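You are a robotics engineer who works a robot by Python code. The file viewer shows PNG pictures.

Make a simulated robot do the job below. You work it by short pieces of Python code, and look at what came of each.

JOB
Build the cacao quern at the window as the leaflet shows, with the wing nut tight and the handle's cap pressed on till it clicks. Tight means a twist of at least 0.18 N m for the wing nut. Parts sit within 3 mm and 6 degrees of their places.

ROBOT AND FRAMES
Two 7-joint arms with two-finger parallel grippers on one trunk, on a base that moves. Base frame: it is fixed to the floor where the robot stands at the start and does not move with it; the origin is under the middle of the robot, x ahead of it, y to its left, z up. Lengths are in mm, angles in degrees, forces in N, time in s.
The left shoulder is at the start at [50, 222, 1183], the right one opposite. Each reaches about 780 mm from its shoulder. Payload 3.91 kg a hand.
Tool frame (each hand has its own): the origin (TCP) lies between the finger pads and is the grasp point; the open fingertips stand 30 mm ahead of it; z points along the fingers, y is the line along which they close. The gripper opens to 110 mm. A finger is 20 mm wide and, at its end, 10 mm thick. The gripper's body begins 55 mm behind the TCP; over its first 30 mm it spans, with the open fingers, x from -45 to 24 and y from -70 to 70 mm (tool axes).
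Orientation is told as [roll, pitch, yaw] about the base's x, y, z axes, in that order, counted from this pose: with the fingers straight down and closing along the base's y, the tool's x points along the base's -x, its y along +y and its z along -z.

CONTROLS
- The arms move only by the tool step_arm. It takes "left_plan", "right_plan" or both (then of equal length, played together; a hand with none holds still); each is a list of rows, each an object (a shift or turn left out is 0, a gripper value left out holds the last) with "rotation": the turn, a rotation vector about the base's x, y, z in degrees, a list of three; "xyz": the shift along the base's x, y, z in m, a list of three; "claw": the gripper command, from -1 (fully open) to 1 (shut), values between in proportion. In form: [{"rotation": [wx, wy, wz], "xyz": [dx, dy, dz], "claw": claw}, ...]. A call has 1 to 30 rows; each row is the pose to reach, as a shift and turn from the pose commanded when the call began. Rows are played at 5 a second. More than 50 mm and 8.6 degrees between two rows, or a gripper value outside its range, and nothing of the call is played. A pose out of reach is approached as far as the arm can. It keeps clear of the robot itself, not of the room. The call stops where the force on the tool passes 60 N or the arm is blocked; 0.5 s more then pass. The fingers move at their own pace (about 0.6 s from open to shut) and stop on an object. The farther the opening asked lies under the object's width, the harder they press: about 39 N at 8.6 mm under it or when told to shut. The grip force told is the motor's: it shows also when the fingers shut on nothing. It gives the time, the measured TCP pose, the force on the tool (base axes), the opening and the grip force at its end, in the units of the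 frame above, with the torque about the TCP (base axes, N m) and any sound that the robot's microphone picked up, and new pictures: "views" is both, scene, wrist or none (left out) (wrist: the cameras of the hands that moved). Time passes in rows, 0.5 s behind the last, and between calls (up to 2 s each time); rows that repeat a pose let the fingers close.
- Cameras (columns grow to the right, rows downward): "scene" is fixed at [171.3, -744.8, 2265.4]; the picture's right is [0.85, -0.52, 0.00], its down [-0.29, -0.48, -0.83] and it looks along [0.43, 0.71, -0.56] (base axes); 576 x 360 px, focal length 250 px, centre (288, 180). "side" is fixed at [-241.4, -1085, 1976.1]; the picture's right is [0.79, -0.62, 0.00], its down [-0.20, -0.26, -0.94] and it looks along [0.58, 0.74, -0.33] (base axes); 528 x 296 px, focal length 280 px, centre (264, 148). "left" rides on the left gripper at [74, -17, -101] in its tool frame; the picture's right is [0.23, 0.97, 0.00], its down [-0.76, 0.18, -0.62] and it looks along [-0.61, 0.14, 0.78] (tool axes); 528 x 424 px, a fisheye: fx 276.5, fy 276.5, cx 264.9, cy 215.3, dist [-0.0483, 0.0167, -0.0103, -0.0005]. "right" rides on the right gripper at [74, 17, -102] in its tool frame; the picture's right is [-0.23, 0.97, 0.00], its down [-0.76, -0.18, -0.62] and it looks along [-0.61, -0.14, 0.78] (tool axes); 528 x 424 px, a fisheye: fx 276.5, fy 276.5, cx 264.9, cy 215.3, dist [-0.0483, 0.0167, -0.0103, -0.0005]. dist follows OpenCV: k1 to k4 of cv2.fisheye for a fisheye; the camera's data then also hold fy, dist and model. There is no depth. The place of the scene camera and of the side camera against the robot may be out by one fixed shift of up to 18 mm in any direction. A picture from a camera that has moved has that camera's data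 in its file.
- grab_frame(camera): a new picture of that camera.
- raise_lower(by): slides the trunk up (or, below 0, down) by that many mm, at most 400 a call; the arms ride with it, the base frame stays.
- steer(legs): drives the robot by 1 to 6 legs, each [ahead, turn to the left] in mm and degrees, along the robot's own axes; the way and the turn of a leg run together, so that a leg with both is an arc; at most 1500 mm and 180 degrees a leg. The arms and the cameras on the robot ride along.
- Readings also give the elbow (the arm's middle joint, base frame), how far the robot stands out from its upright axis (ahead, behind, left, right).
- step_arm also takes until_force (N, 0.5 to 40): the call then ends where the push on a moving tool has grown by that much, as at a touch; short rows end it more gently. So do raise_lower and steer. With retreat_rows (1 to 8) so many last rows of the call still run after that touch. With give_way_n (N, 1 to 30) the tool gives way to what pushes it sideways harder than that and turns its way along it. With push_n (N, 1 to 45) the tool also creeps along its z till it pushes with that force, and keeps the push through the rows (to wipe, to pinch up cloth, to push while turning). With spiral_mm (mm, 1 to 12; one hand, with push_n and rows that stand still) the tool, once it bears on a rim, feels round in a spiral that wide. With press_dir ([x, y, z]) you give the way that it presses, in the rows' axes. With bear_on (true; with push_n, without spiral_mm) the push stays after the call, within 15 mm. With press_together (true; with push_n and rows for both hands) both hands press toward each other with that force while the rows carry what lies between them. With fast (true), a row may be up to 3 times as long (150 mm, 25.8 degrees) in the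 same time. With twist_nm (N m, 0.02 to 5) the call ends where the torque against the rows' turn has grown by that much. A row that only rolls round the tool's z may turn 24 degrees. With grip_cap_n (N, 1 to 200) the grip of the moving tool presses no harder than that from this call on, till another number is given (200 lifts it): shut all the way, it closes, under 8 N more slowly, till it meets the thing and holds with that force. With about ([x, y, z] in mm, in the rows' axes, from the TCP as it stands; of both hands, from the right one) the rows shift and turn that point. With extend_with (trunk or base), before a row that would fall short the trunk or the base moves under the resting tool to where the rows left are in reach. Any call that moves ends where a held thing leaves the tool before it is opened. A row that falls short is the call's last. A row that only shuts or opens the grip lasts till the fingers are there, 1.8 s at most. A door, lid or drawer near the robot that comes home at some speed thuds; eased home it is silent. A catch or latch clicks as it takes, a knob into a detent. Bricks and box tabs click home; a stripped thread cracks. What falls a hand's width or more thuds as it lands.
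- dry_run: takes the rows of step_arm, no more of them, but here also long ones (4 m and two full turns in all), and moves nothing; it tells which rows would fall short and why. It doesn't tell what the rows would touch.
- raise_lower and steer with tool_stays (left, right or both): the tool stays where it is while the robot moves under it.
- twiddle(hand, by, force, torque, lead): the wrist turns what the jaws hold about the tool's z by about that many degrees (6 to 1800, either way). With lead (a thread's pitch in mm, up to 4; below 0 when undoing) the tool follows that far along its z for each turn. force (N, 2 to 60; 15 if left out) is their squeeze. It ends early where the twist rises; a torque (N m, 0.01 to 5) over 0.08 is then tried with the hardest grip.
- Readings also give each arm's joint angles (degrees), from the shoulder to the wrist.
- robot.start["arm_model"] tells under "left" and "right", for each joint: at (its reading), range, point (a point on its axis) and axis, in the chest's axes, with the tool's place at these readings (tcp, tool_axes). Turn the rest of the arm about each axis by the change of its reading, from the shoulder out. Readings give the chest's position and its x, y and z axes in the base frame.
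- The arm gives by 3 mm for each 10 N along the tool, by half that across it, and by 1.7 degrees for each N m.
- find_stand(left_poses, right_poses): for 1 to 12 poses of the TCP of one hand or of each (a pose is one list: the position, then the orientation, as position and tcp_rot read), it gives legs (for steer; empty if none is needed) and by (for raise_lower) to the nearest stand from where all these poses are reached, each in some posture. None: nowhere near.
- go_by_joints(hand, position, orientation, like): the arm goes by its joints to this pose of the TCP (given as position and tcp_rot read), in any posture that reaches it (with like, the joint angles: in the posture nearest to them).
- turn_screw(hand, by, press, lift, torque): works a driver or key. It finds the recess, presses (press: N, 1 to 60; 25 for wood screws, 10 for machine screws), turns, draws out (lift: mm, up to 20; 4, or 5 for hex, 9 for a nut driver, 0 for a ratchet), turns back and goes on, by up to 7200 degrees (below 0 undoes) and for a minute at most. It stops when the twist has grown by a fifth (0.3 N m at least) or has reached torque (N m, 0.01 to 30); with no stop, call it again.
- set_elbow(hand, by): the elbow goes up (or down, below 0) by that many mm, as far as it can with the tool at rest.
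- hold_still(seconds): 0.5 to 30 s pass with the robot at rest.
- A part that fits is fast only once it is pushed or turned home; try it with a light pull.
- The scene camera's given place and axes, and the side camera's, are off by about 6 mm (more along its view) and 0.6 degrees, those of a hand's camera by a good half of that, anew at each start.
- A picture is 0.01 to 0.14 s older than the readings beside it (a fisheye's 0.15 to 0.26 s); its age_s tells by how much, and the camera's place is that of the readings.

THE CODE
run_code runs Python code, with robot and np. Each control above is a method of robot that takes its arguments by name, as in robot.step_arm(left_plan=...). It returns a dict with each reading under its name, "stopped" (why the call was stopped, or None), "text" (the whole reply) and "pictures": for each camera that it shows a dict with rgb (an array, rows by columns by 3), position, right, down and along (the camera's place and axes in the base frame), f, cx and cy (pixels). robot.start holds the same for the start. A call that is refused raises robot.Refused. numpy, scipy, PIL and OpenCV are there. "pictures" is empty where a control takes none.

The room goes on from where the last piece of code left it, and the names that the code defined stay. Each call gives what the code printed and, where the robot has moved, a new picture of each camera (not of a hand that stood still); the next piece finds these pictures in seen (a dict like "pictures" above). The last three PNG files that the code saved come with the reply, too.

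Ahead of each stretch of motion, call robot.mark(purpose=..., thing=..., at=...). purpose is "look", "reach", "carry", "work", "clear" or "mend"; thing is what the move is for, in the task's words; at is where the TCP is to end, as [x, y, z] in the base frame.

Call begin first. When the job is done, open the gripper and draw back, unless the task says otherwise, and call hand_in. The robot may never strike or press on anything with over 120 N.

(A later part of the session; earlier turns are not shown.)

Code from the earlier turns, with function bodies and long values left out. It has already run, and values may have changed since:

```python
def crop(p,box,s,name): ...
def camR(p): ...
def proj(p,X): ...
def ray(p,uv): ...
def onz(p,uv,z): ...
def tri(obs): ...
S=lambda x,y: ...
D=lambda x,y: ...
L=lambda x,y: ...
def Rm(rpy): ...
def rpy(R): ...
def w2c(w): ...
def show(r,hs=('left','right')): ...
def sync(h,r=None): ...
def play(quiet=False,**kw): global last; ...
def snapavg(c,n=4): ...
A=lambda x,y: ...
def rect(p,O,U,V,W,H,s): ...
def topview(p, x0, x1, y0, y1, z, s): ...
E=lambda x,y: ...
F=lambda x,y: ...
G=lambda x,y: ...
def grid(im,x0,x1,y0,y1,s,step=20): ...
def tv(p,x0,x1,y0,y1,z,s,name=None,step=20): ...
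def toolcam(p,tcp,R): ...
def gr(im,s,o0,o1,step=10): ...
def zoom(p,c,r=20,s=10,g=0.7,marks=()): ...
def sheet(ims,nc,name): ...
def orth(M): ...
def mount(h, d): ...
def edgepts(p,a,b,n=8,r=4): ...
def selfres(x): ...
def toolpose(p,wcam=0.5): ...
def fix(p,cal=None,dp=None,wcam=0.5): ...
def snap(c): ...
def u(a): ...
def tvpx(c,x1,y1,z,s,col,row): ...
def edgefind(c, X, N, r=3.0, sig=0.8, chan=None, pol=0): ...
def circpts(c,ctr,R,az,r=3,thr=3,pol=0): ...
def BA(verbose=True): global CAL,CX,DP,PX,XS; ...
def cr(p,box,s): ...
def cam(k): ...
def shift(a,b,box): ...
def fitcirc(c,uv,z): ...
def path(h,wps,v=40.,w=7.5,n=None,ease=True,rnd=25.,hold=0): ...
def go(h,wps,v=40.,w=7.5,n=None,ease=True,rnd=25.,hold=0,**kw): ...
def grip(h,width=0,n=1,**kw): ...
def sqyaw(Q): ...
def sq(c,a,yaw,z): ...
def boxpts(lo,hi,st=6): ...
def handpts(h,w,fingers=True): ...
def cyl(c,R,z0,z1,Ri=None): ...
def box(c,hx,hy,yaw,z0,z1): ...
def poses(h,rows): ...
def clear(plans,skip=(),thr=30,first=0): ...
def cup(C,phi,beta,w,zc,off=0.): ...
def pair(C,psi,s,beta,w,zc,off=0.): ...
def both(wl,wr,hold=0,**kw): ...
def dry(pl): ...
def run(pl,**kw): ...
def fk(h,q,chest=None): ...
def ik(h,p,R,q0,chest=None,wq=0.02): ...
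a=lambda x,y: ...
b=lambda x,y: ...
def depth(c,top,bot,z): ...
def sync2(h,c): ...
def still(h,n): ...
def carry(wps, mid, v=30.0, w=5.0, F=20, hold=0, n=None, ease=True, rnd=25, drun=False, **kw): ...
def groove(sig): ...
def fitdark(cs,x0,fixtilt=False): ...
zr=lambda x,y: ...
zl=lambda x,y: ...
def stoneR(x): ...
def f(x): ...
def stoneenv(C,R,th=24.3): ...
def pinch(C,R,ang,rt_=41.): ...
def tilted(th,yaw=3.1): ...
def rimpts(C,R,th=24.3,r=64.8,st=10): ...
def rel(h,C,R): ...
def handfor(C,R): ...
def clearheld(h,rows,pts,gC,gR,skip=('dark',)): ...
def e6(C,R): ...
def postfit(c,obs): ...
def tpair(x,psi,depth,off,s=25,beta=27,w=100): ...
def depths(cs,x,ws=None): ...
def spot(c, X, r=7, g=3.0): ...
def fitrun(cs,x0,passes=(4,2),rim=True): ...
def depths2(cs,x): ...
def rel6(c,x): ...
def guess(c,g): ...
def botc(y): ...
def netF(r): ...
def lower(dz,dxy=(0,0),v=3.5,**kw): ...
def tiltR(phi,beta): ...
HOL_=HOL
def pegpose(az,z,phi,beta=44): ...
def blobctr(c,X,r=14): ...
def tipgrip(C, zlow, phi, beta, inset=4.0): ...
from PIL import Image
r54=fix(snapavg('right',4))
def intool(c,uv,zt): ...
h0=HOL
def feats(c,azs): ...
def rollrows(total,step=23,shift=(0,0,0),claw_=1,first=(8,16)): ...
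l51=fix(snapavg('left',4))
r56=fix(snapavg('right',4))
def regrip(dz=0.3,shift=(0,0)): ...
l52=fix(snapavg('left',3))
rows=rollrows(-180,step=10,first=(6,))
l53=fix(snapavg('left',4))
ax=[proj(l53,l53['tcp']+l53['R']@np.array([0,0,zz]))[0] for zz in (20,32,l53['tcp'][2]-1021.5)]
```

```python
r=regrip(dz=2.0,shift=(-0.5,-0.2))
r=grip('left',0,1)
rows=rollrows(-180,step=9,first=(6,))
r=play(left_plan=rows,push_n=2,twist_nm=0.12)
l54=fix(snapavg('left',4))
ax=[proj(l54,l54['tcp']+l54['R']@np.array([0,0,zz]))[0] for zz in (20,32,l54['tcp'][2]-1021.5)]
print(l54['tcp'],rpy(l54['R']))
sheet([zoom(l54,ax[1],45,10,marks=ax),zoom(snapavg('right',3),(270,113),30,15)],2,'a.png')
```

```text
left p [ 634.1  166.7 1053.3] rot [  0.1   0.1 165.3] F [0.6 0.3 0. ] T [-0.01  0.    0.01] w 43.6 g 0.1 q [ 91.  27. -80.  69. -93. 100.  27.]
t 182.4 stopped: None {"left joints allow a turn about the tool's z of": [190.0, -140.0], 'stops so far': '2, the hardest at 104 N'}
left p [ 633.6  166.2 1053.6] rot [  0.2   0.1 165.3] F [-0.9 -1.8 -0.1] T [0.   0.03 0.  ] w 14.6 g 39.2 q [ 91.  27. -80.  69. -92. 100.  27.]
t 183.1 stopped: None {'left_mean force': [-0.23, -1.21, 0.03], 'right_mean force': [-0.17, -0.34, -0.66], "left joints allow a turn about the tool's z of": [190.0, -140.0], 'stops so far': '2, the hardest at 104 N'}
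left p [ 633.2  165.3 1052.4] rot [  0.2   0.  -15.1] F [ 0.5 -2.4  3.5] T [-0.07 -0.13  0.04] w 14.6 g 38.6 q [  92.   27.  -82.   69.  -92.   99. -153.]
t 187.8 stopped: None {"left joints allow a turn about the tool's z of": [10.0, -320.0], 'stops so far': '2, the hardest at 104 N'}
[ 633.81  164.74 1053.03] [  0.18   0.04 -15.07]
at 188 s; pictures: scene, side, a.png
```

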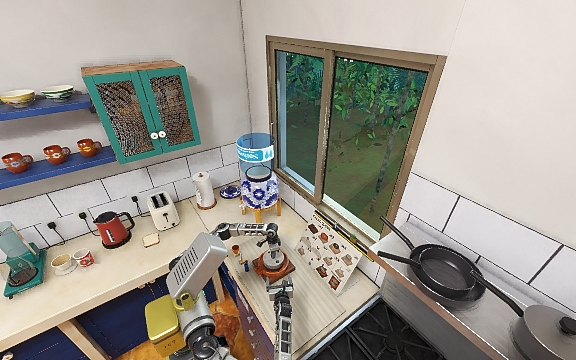

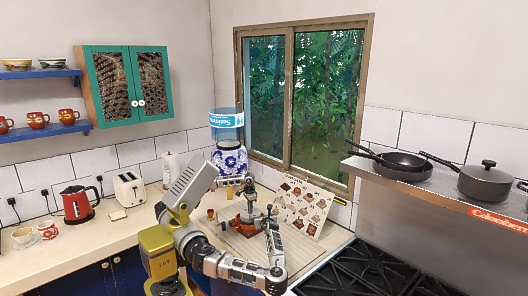

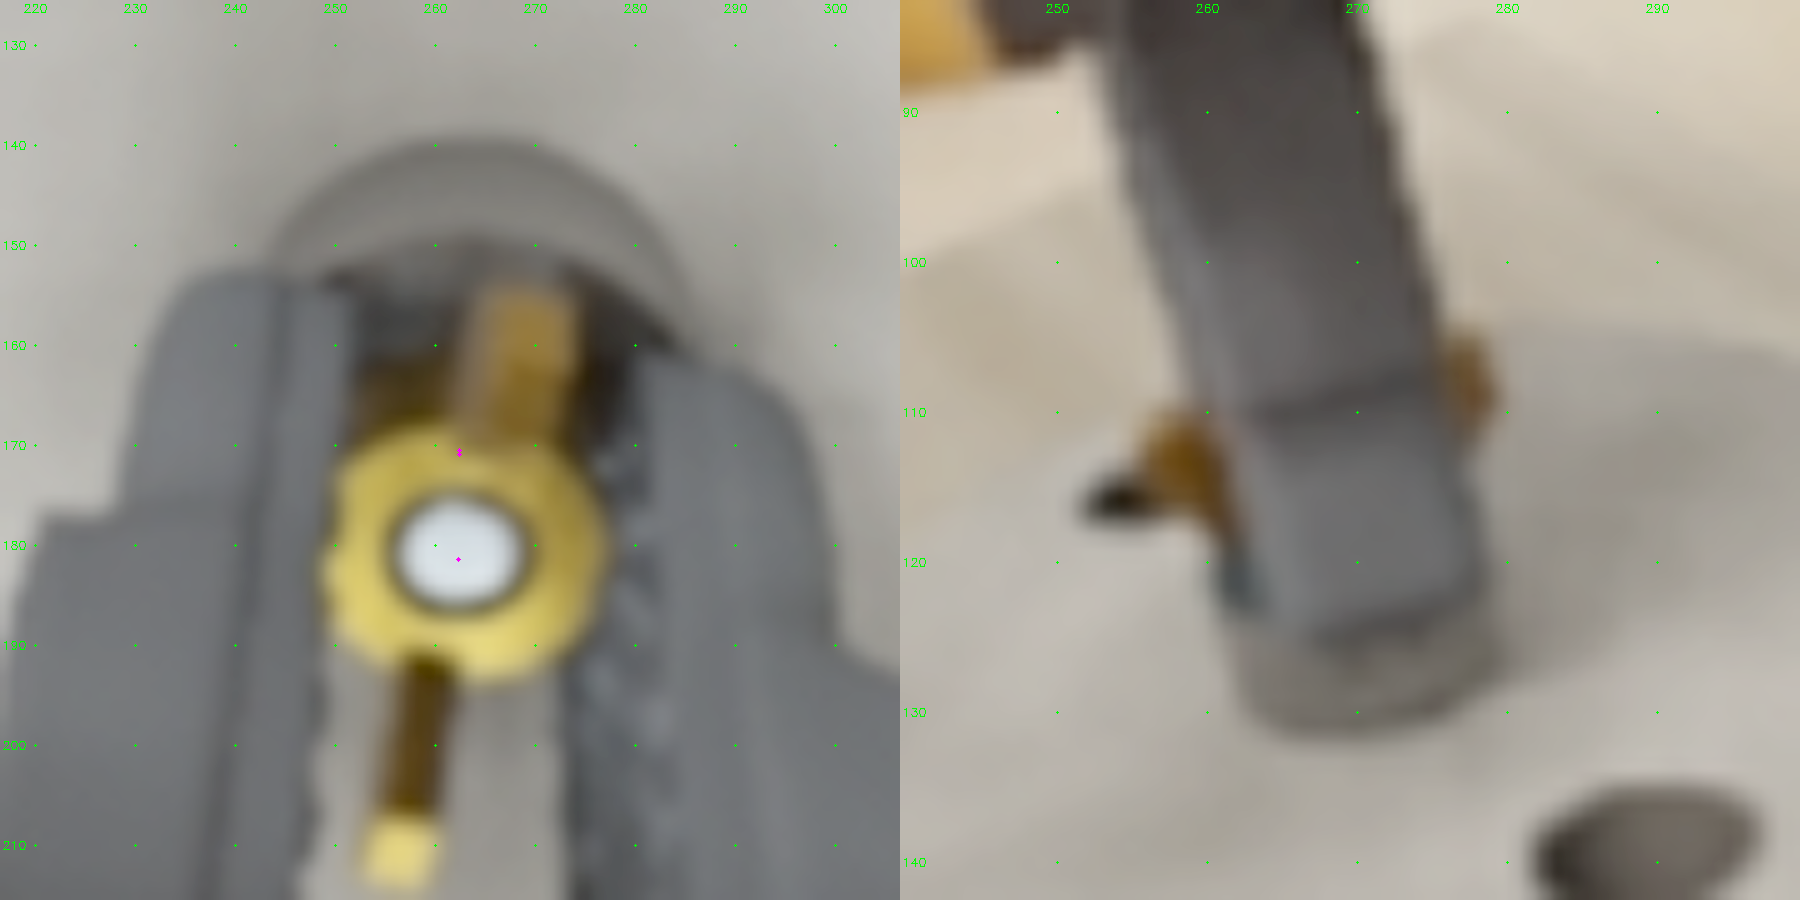

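```python
r=regrip(dz=2.8,shift=(0,-0.4))
r=grip('left',0,1)
rows=rollrows(-180,step=9,first=(6,))
r=play(left_plan=rows,push_n=1.5,twist_nm=0.12)
l55=fix(snapavg('left',4))
ax=[proj(l55,l55['tcp']+l55['R']@np.array([0,0,zz]))[0] for zz in (20,32,l55['tcp'][2]-1021.5)]
print(l55['tcp'],rpy(l55['R']))
sheet([zoom(l55,ax[1],45,10,marks=ax),zoom(snapavg('right',3),(270,113),30,15)],2,'a.png')
```

```text
left p [ 634.   165.2 1054.4] rot [  0.    0.3 165.2] F [-0.8 -0.6 -0.2] T [0. 0. 0.] w 43.9 g 0.0 q [ 91.  27. -79.  69. -94. 100.  27.]
t 190.2 stopped: None {"left joints allow a turn about the tool's z of": [190.0, -140.0], 'stops so far': '2, the hardest at 104 N'}
left p [ 633.4  163.8 1054.4] rot [  0.    0.3 165.2] F [-0.6 -0.8  0.2] T [-0.03  0.01 -0.04] w 14.7 g 38.9 q [ 91.  27. -79.  69. -94. 100.  27.]
t 191.0 stopped: None {'left_mean force': [0.06, -0.43, 0.25], 'right_mean force': [-0.41, -0.3, -0.21], "left joints allow a turn about the tool's z of": [190.0, -140.0], 'stops so far': '2, the hardest at 104 N'}
left p [ 634.2  164.2 1053.6] rot [ -0.2   0.4 -15. ] F [-3.6 -0.9  1.8] T [ 0.   -0.02  0.03] w 14.7 g 39.0 q [  92.   27.  -81.   69.  -92.  100. -153.]
t 195.7 stopped: None {"left joints allow a turn about the tool's z of": [10.0, -320.0], 'stops so far': '2, the hardest at 104 N'}
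[ 633.73  165.28 1054.  ] [ -0.15   0.3  -15.04]
at 196 s; pictures: scene, side, a.png
```

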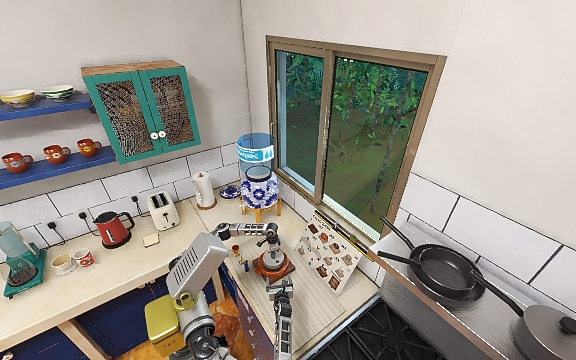

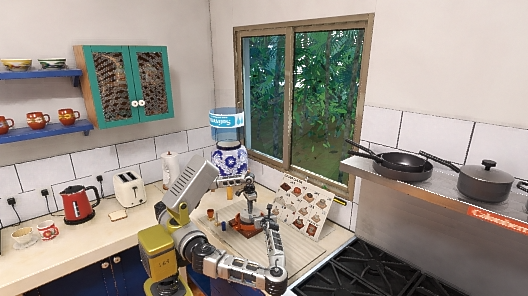

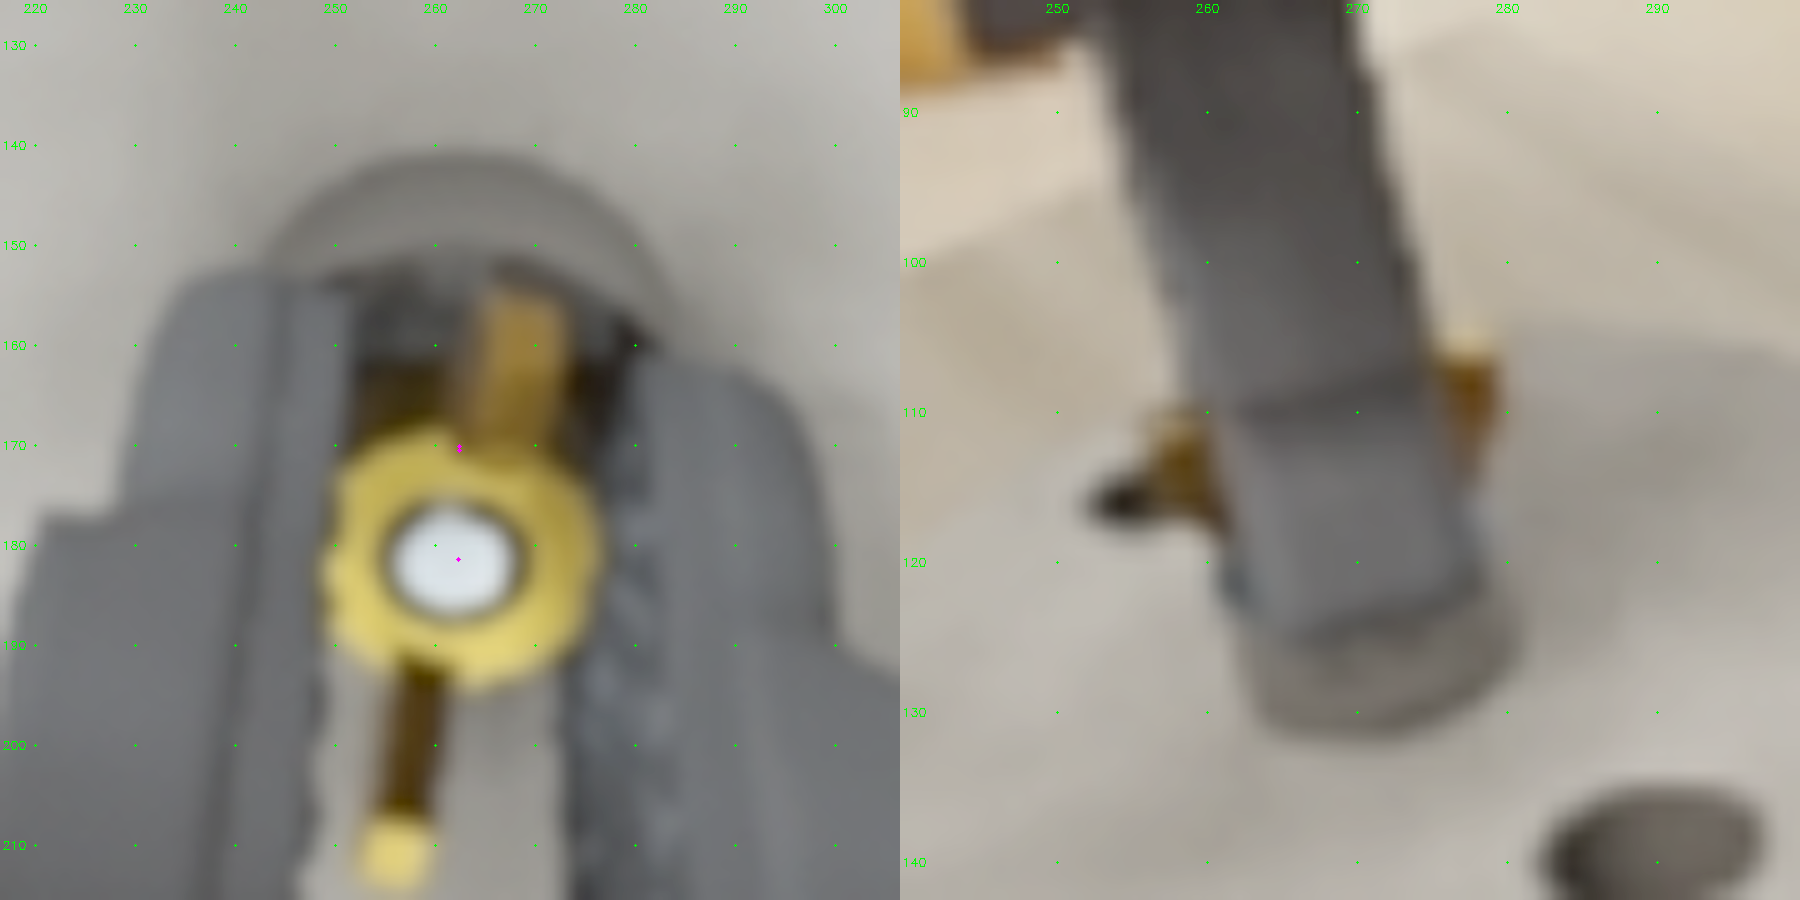

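```python
def stroke(dz,shift=(0,0),step=9,push=1.5):
    regrip(dz=dz,shift=shift); grip('left',0,1)
    return play(left_plan=rollrows(-180,step=step,first=(6,)),push_n=push,twist_nm=0.12)
r=stroke(1.6,(-0.3,0))
l56=fix(snapavg('left',4))
ax=[proj(l56,l56['tcp']+l56['R']@np.array([0,0,zz]))[0] for zz in (20,32,l56['tcp'][2]-1021.5)]
print(l56['tcp'],rpy(l56['R']))
sheet([zoom(l56,ax[1],45,10,marks=ax),zoom(snapavg('right',3),(270,113),30,15)],2,'a.png')
```

```text
left p [ 635.1  165.6 1054.9] rot [  0.2   0.3 165.4] F [ 0.  -0.5  0.8] T [-0.01 -0.01  0.  ] w 43.7 g 0.0 q [ 90.  27. -78.  69. -94. 101.  27.]
t 198.7 stopped: None {"left joints allow a turn about the tool's z of": [190.0, -140.0], 'stops so far': '2, the hardest at 104 N'}
left p [ 635.   165.6 1054.8] rot [  0.2   0.4 165.2] F [-0.4 -0.7 -0.2] T [-0.03  0.02  0.04] w 14.5 g 39.3 q [ 90.  27. -78.  69. -94. 100.  27.]
t 199.4 stopped: None {'left_mean force': [-0.07, -0.23, -0.12], 'right_mean force': [0.19, 0.25, 0.21], "left joints allow a turn about the tool's z of": [190.0, -140.0], 'stops so far': '2, the hardest at 104 N'}
left p [ 632.5  165.9 1052.8] rot [ -0.2   0.6 -15.1] F [-3.3 -0.3  1.1] T [-0.03  0.02  0.01] w 14.5 g 39.4 q [  91.   27.  -81.   68.  -92.  100. -154.]
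t 204.1 stopped: None {"left joints allow a turn about the tool's z of": [10.0, -320.0], 'stops so far': '2, the hardest at 104 N'}
[ 633.31  165.83 1053.54] [ -0.1    0.58 -15.06]
at 204 s; pictures: scene, side, a.png
```

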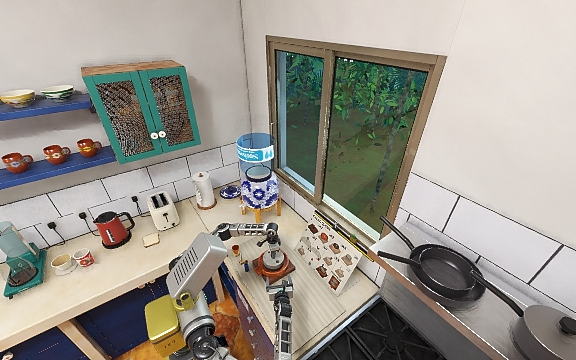

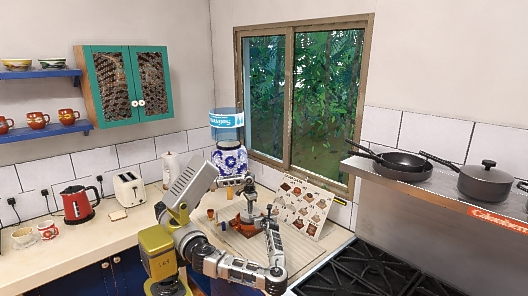

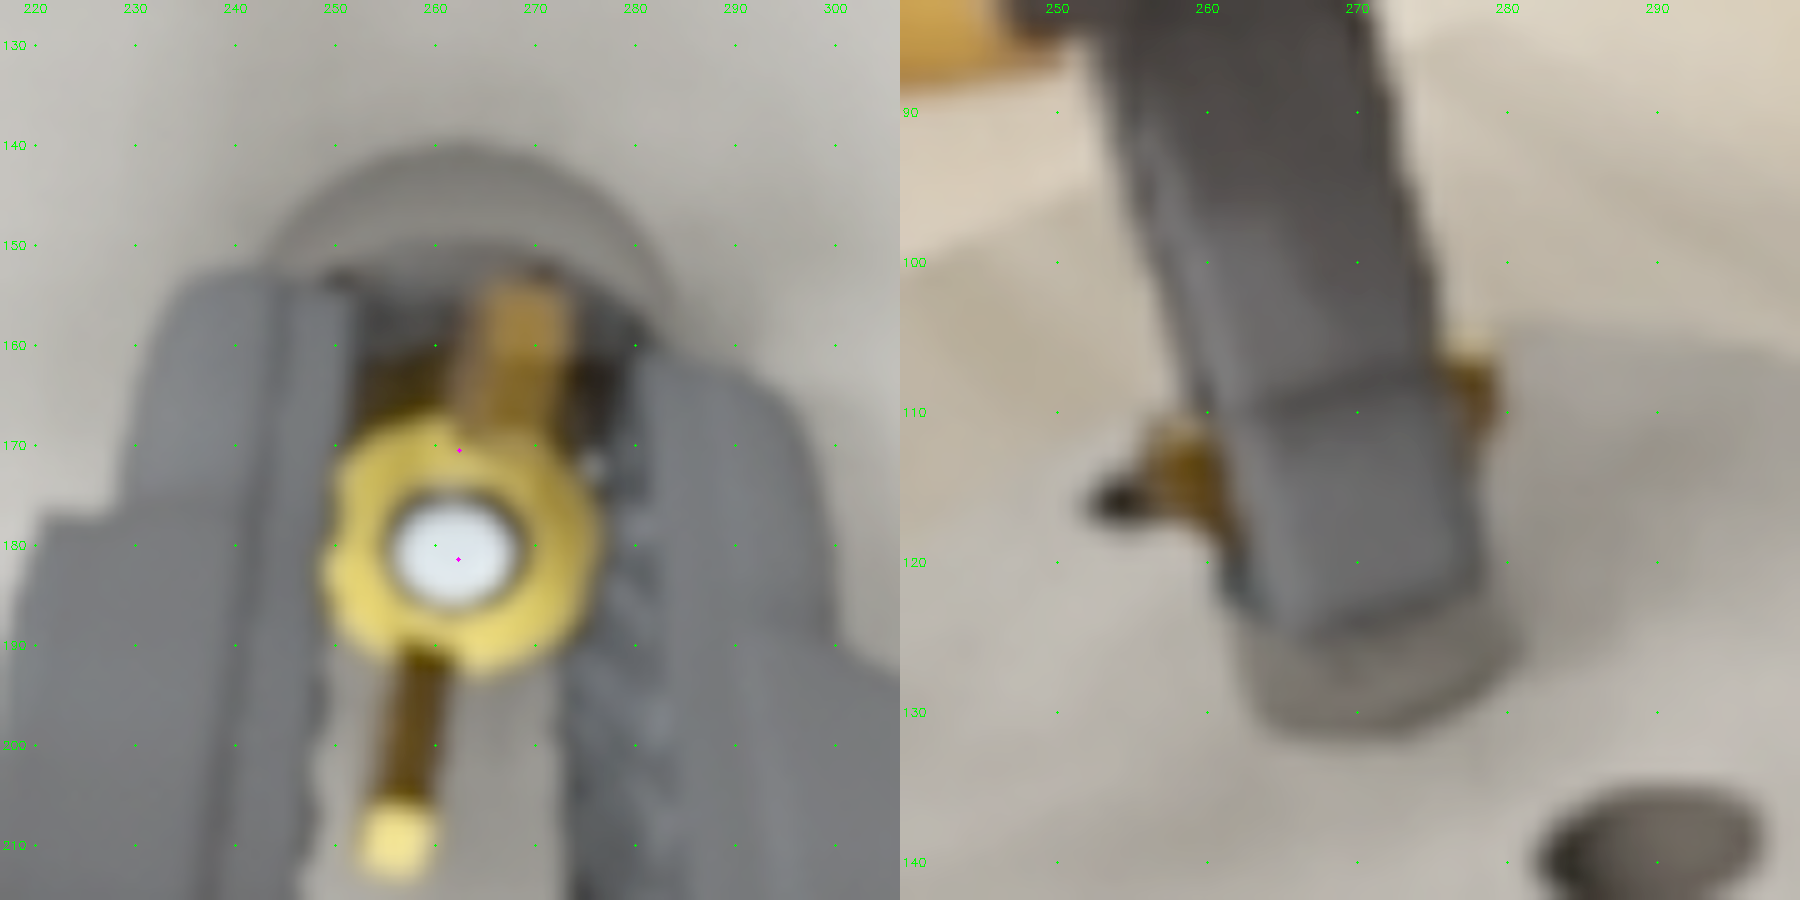

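```python
for i in range(2):
    r=stroke(1.5,(-0.3,0),step=10)
    if r['stopped']: break
l57=fix(snapavg('left',4))
ax=[proj(l57,l57['tcp']+l57['R']@np.array([0,0,zz]))[0] for zz in (20,32,l57['tcp'][2]-1021.5)]
print(l57['tcp'],rpy(l57['R']))
sheet([zoom(l57,ax[1],45,10,marks=ax),zoom(snapavg('right',3),(270,113),30,15)],2,'a.png')
```

```text
left p [ 634.   166.4 1055.2] rot [  0.2   0.2 165.3] F [-0.4  0.1  0.4] T [ 0.02  0.   -0.01] w 43.7 g 0.1 q [ 90.  27. -78.  69. -94. 101.  27.]
t 206.6 stopped: None {"left joints allow a turn about the tool's z of": [190.0, -140.0], 'stops so far': '2, the hardest at 104 N'}
left p [ 633.8  166.  1055. ] rot [  0.2   0.2 165.3] F [ 0.1 -3.  -0.6] T [-0.05 -0.01  0.02] w 14.7 g 39.5 q [ 90.  27. -78.  69. -94. 101.  27.]
t 207.7 stopped: None {'left_mean force': [-0.12, -0.92, 0.19], 'right_mean force': [-0.1, -0.26, 0.12], "left joints allow a turn about the tool's z of": [190.0, -140.0], 'stops so far': '2, the hardest at 104 N'}
left p [ 633.7  164.7 1054.2] rot [-0.2  0.5 85. ] F [-1.2 -2.9 -0.6] T [-0.03 -0.03 -0.04] w 14.7 g 39.0 q [ 90.  27. -79.  69. -93. 100. -53.]
t 210.4 stopped: stopped in row 10 (left hand): the torque grew by the amount asked; the commanded pose is now the measured one {"left joints allow a turn about the tool's z of": [110.0, -220.0], 'stops so far': '2, the hardest at 104 N', 'stopped in row 10 (left hand)': 'the torque grew by the amount asked; the commanded pose is now the measured one'}
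[ 633.53  165.61 1054.28] [-0.17  0.52 85.01]
at 210 s; pictures: scene, left, side, a.png
```

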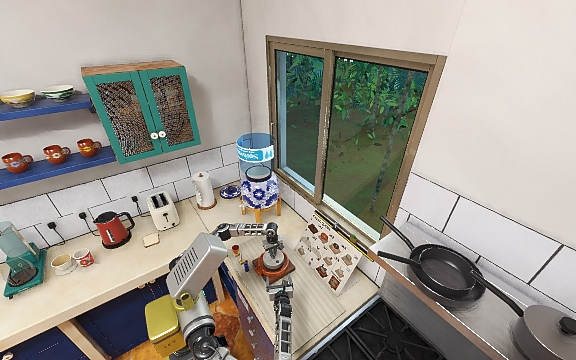

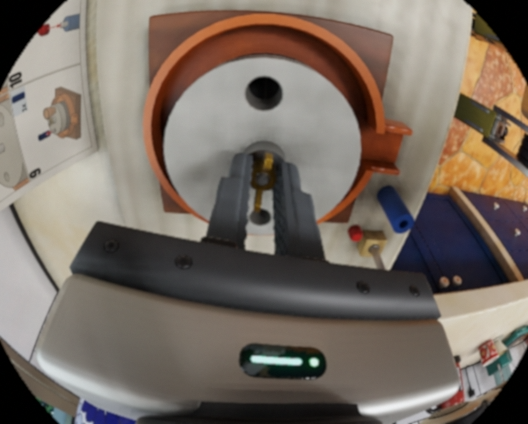

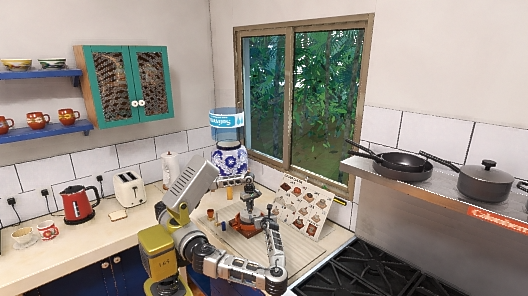

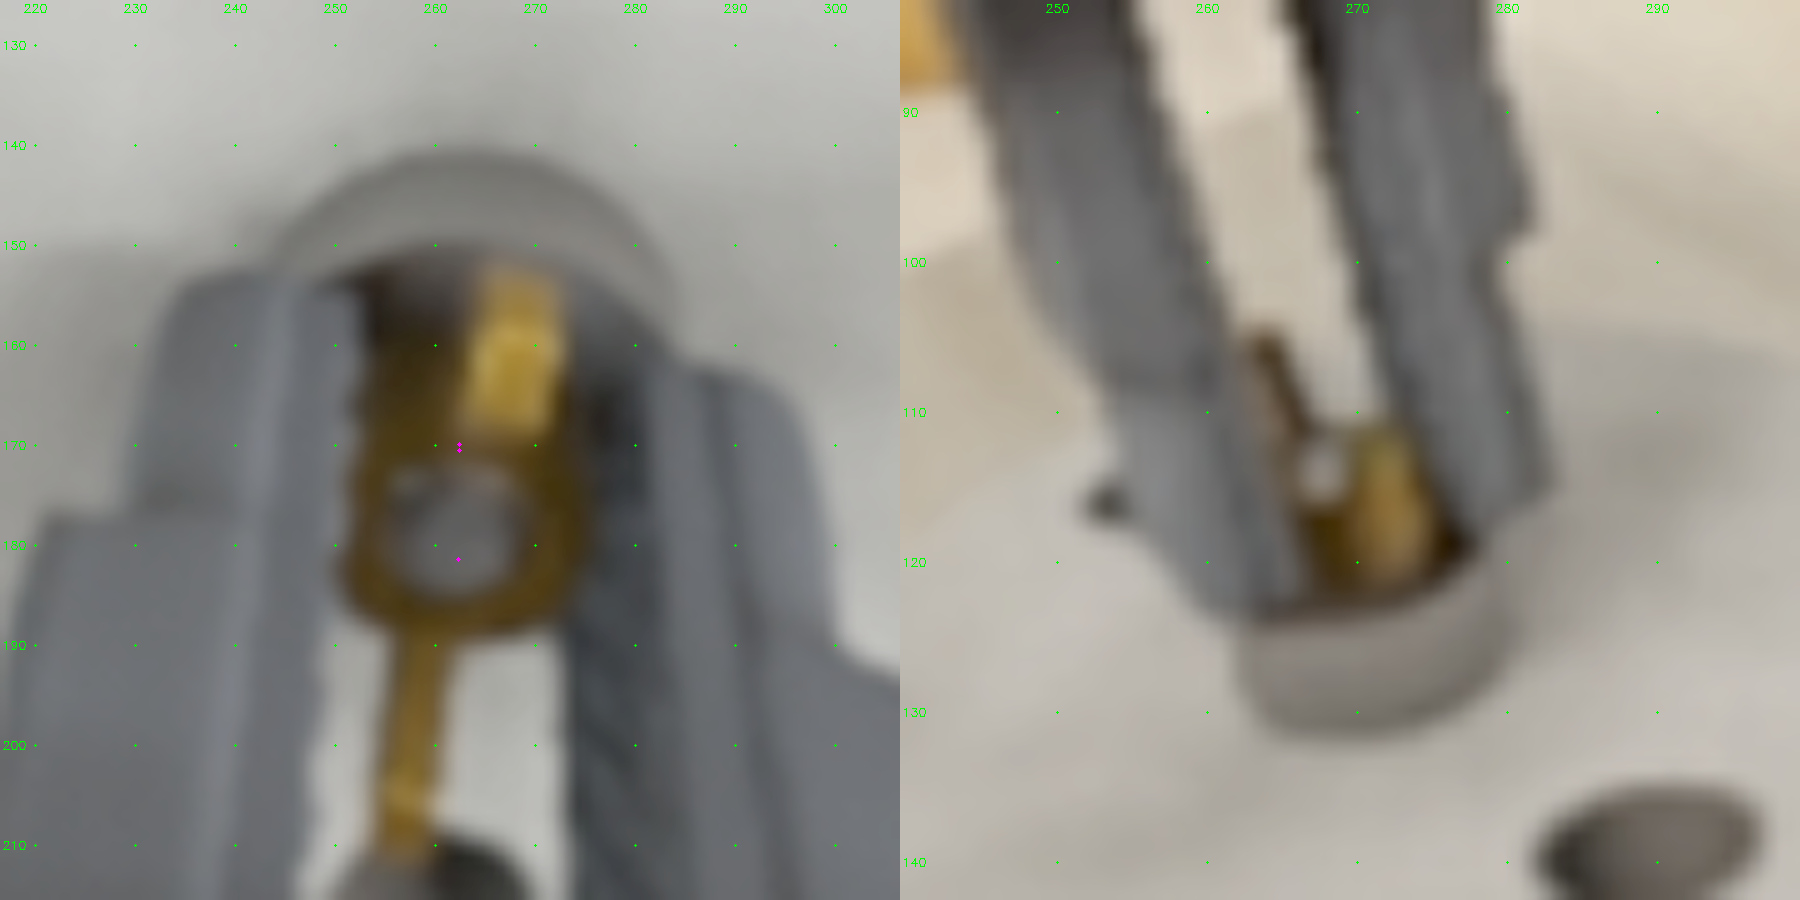

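```python
rows=[{'rotation':[0,0,-1.5*k],'xyz':[0,0,0],'claw':1} for k in range(1,9)]
r=play(left_plan=rows,twist_nm=0.30)
print(r['text'][-400:])
```

```text
left p [ 633.8  165.2 1054.2] rot [-0.1  0.7 73.1] F [-0.7 -0.4  2.1] T [-0.03  0.03  0.13] w 14.7 g 39.6 q [ 91.  27. -79.  69. -93. 100. -65.]
t 212.7 stopped: None {"left joints allow a turn about the tool's z of": [100.0, -240.0], 'stops so far': '2, the hardest at 104 N'}
4.7, 20.9, -27.8]
right_elbow: [295.3, -475.4, 1170.5]
left joints allow a turn about the tool's z of: [100.0, -240.0]
trunk travel left (down, up): [-428.0, 54.0]
robot x, y, heading: [85.2, -0.2, 0.3]
stands out: [610.0, 293.0, 408.0, 538.0]
chest position: [84.7, 0.2, 1186.8]
chest axes: [[1.0, 0.001, 0.0002], [-0.001, 1.0, 0.0001], [-0.0002, -0.0001, 1.0]]
stops so far: 2, the hardest at 104 N
at 213 s; pictures: scene, left, side
```

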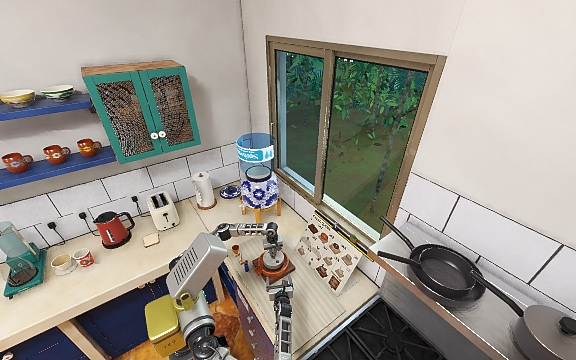

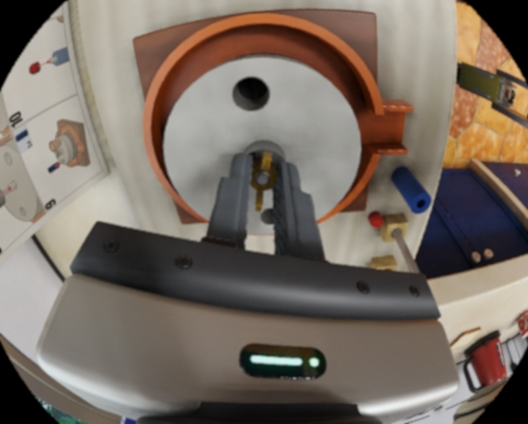

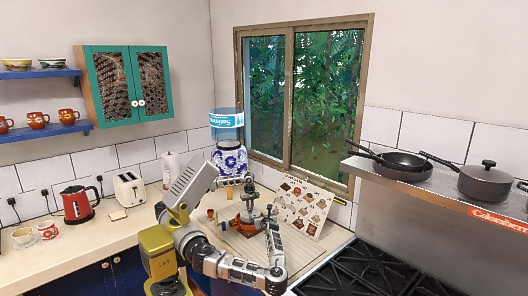

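```python
l58=fix(snapavg('left',4))
rows=[{'rotation':[0,0,-2.0*k],'xyz':[0,0,0],'claw':1} for k in range(1,9)]
r=play(left_plan=rows,twist_nm=0.20)
l59=fix(snapavg('left',4))
sheet([zoom(p,(262,180),40,8) for p in (l57,l58,l59)],3,'a.png')
```

```text
left p [ 633.7  164.6 1054.2] rot [ 0.2  0.6 57.5] F [-0.2 -0.1  2.2] T [-0.02  0.    0.1 ] w 13.8 g 39.3 q [ 91.  27. -79.  68. -93. 100. -81.]
t 214.5 stopped: None {"left joints allow a turn about the tool's z of": [90.0, -250.0], 'stops so far': '2, the hardest at 104 N'}
at 214 s; pictures: scene, left, side, a.png
```

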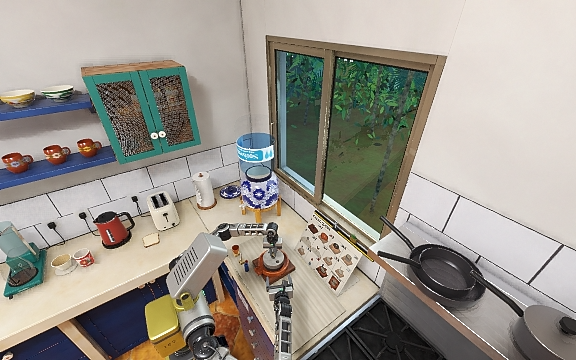

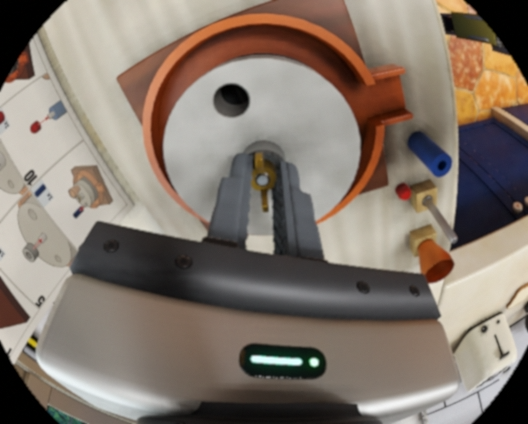

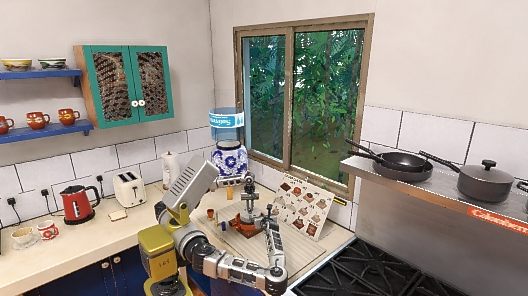

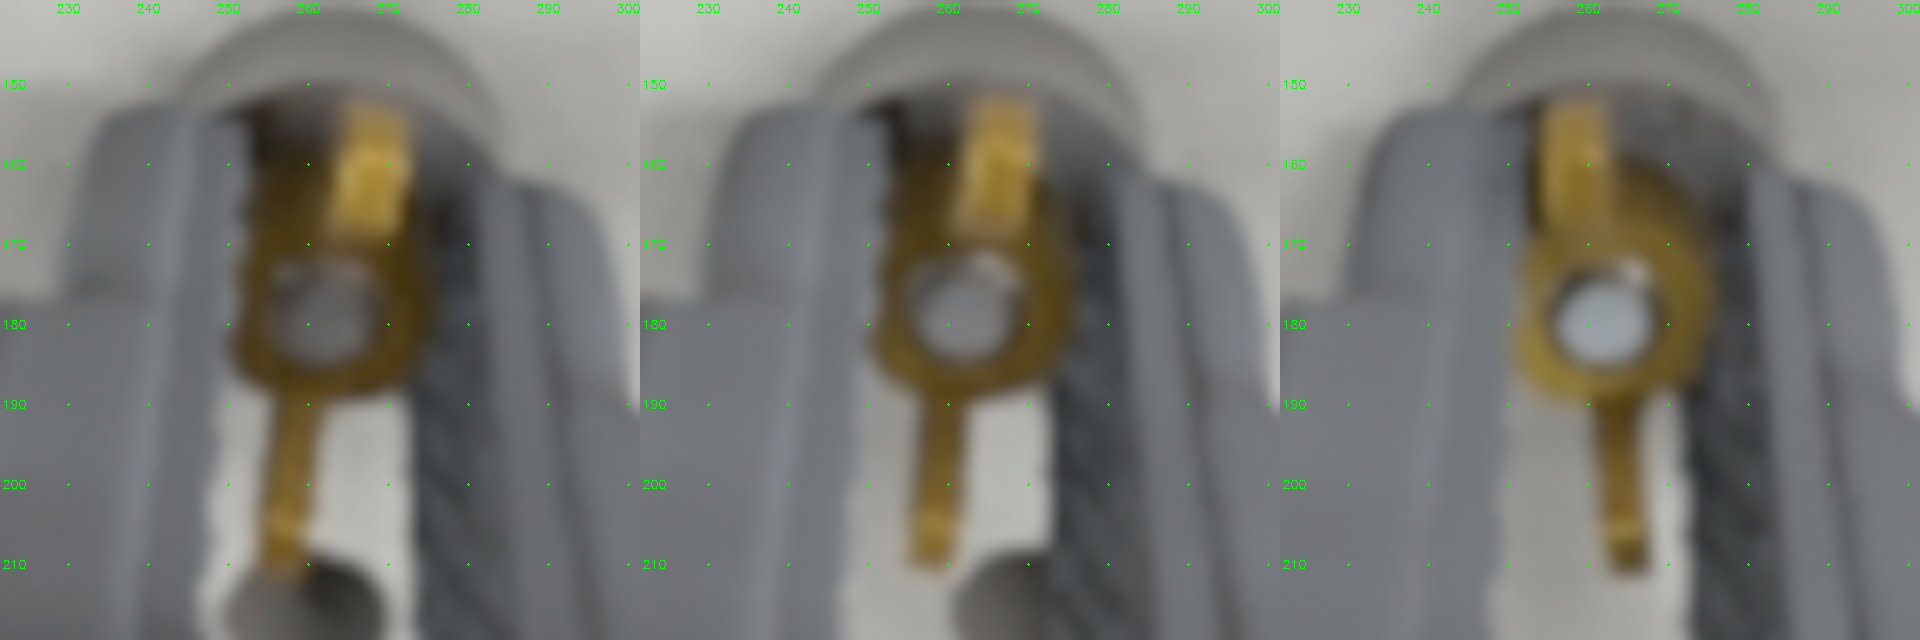

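```python
rows=[{'rotation':[0,0,-2.0*k],'xyz':[0,0,0],'claw':1} for k in range(1,16)]
r=play(left_plan=rows,twist_nm=0.22)
l60=fix(snapavg('left',4))
sheet([zoom(p,(262,180),40,8) for p in (l58,l59,l60)],3,'a.png')
def wingaz(c,a,b,z=1040):
    P=onz(c,[a,b],z); d=P[0]-P[1]; return np.degrees(np.arctan2(d[1],d[0]))%180
print(wingaz(l57,(257,208),(268,156)),wingaz(l58,(258,208),(266.7,156)),wingaz(l59,(265,208),(258.3,156)))
```

```text
left p [ 633.8  164.9 1054.1] rot [ 0.   0.9 27.5] F [-4.2  0.3  1. ] T [-0.01  0.08  0.17] w 13.8 g 39.3 q [  91.   26.  -80.   68.  -92.  101. -111.]
t 217.7 stopped: None {"left joints allow a turn about the tool's z of": [60.0, -280.0], 'stops so far': '2, the hardest at 104 N'}
87.62688532444648 77.81395450293893 76.53959344164362
at 218 s; pictures: scene, left, side, a.png
```

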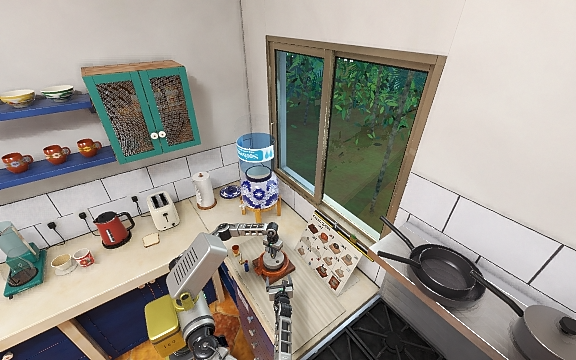

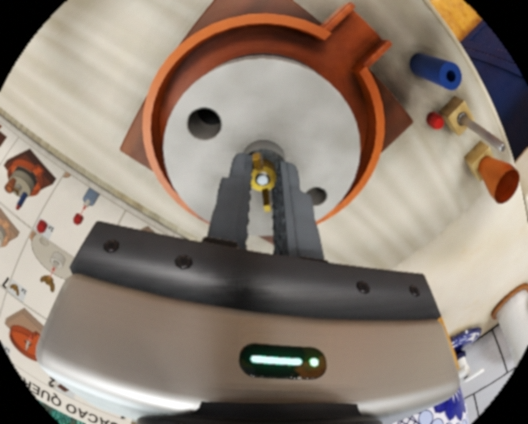

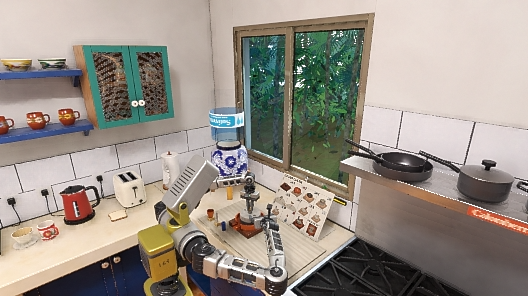

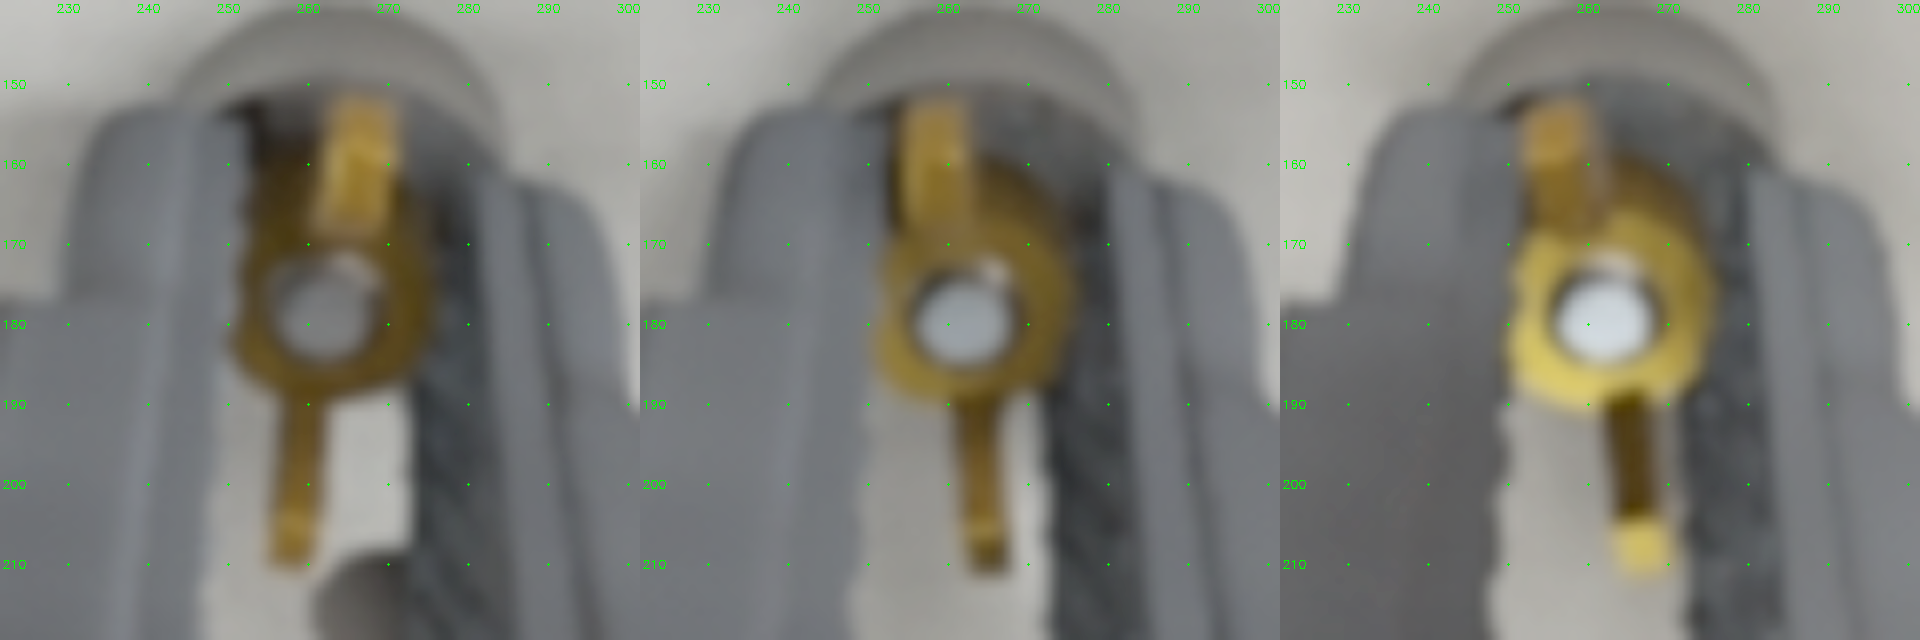

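```python
r60=fix(snapavg('right',4))
HOL=HOL_[1:]
for c in (l57,l58,l59,l60): print(fitrun([c],np.array([634.5,164,1005.7,0,0,185.])))
HOL=h0
print(wingaz(l60,(266.5,208),(256.3,156)))
Image.fromarray(np.hstack([zoom(r54,(270,150),90,5),zoom(r60,(270,150),90,5)])).save('a.png')
```

```text
(array([ 634.24,  166.39, 1005.4 ,   -0.85,   -0.15,  186.27]), 0.08)
(array([ 634.33,  165.82, 1004.99,   -1.01,   -0.06,  184.29]), 0.1)
(array([ 634.6 ,  165.52, 1005.34,   -1.13,   -0.28,  184.66]), 0.07)
(array([ 635.81,  165.39, 1005.4 ,   -0.87,    0.72,  183.83]), 0.08)
49.755241383199646
at 218 s; pictures: a.png
```

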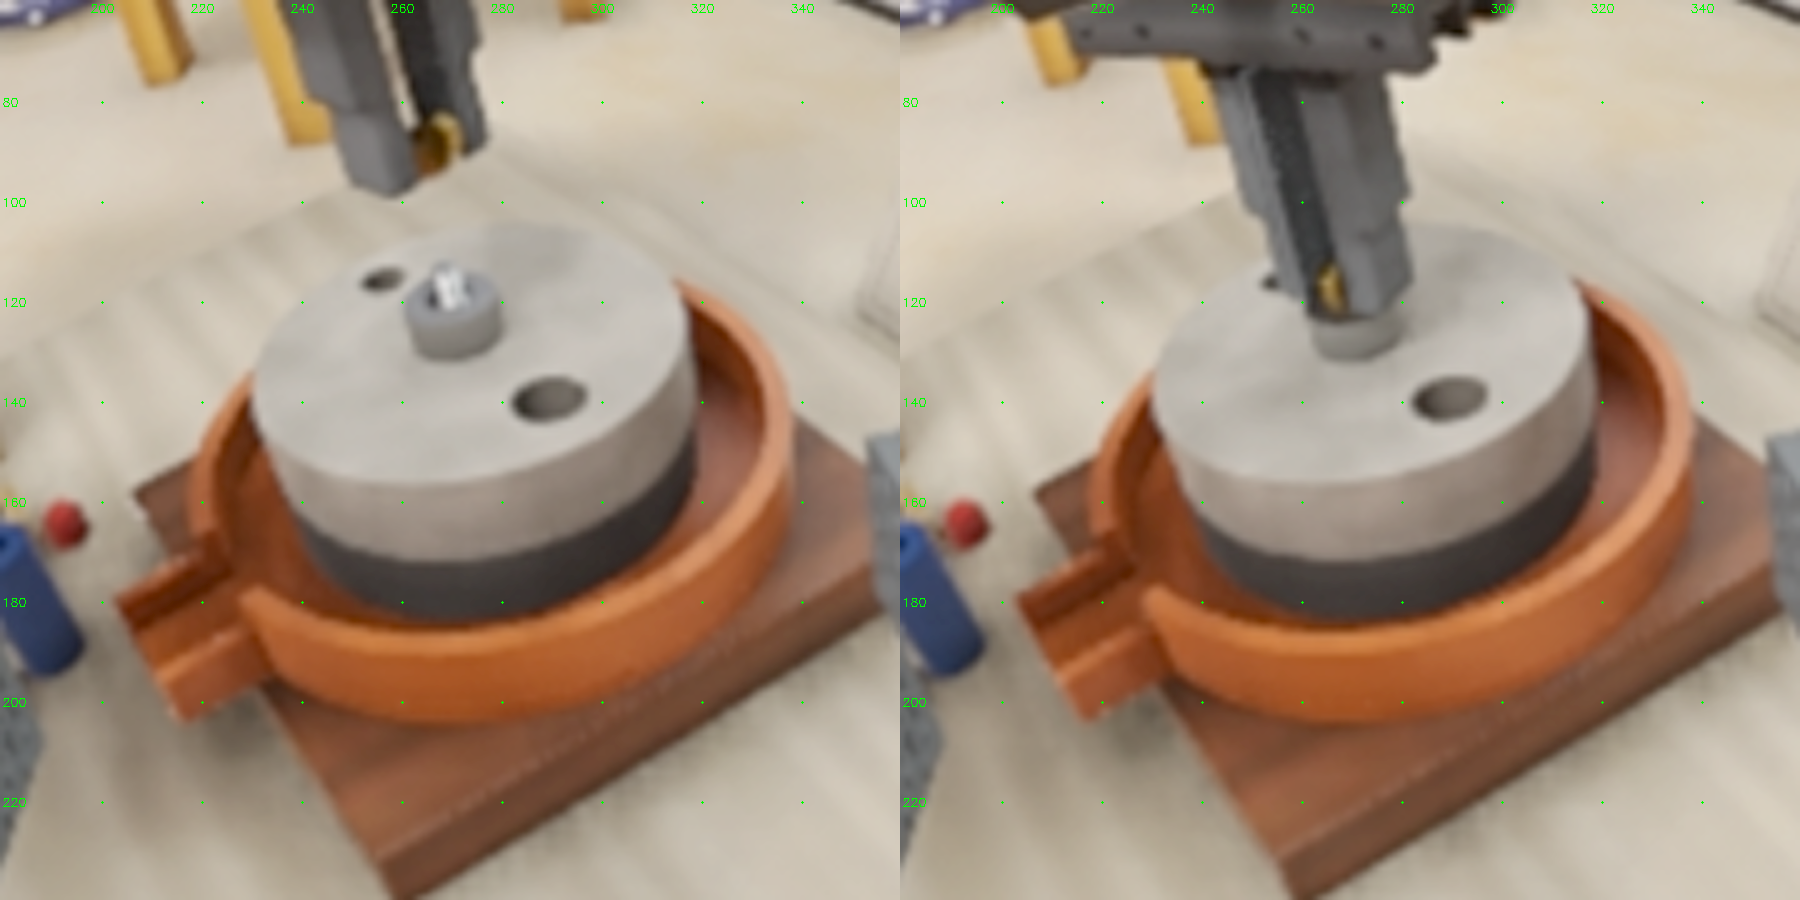

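```python
rows=[{'rotation':[0,0,-2.5*k],'xyz':[-0.0005*min(k,4)/4,0,-0.0002*k/20],'claw':1} for k in range(1,21)]
r=play(left_plan=rows,twist_nm=0.14)
l61=fix(snapavg('left',4))
sheet([zoom(p,(262,180),40,8) for p in (l59,l60,l61)],3,'a.png')
```

```text
left p [ 633.6  165.1 1054. ] rot [  0.    0.5 -19.8] F [0.1 0.5 0.9] T [ 0.02 -0.03 -0.07] w 13.8 g 38.8 q [  91.   27.  -80.   68.  -92.  100. -158.]
t 224.5 stopped: stopped in row 20 (left hand): the torque grew by the amount asked; the commanded pose is now the measured one {"left joints allow a turn about the tool's z of": [10.0, -330.0], 'stops so far': '2, the hardest at 104 N', 'stopped in row 20 (left hand)': 'the torque grew by the amount asked; the commanded pose is now the measured one'}
at 225 s; pictures: scene, left, side, a.png
```

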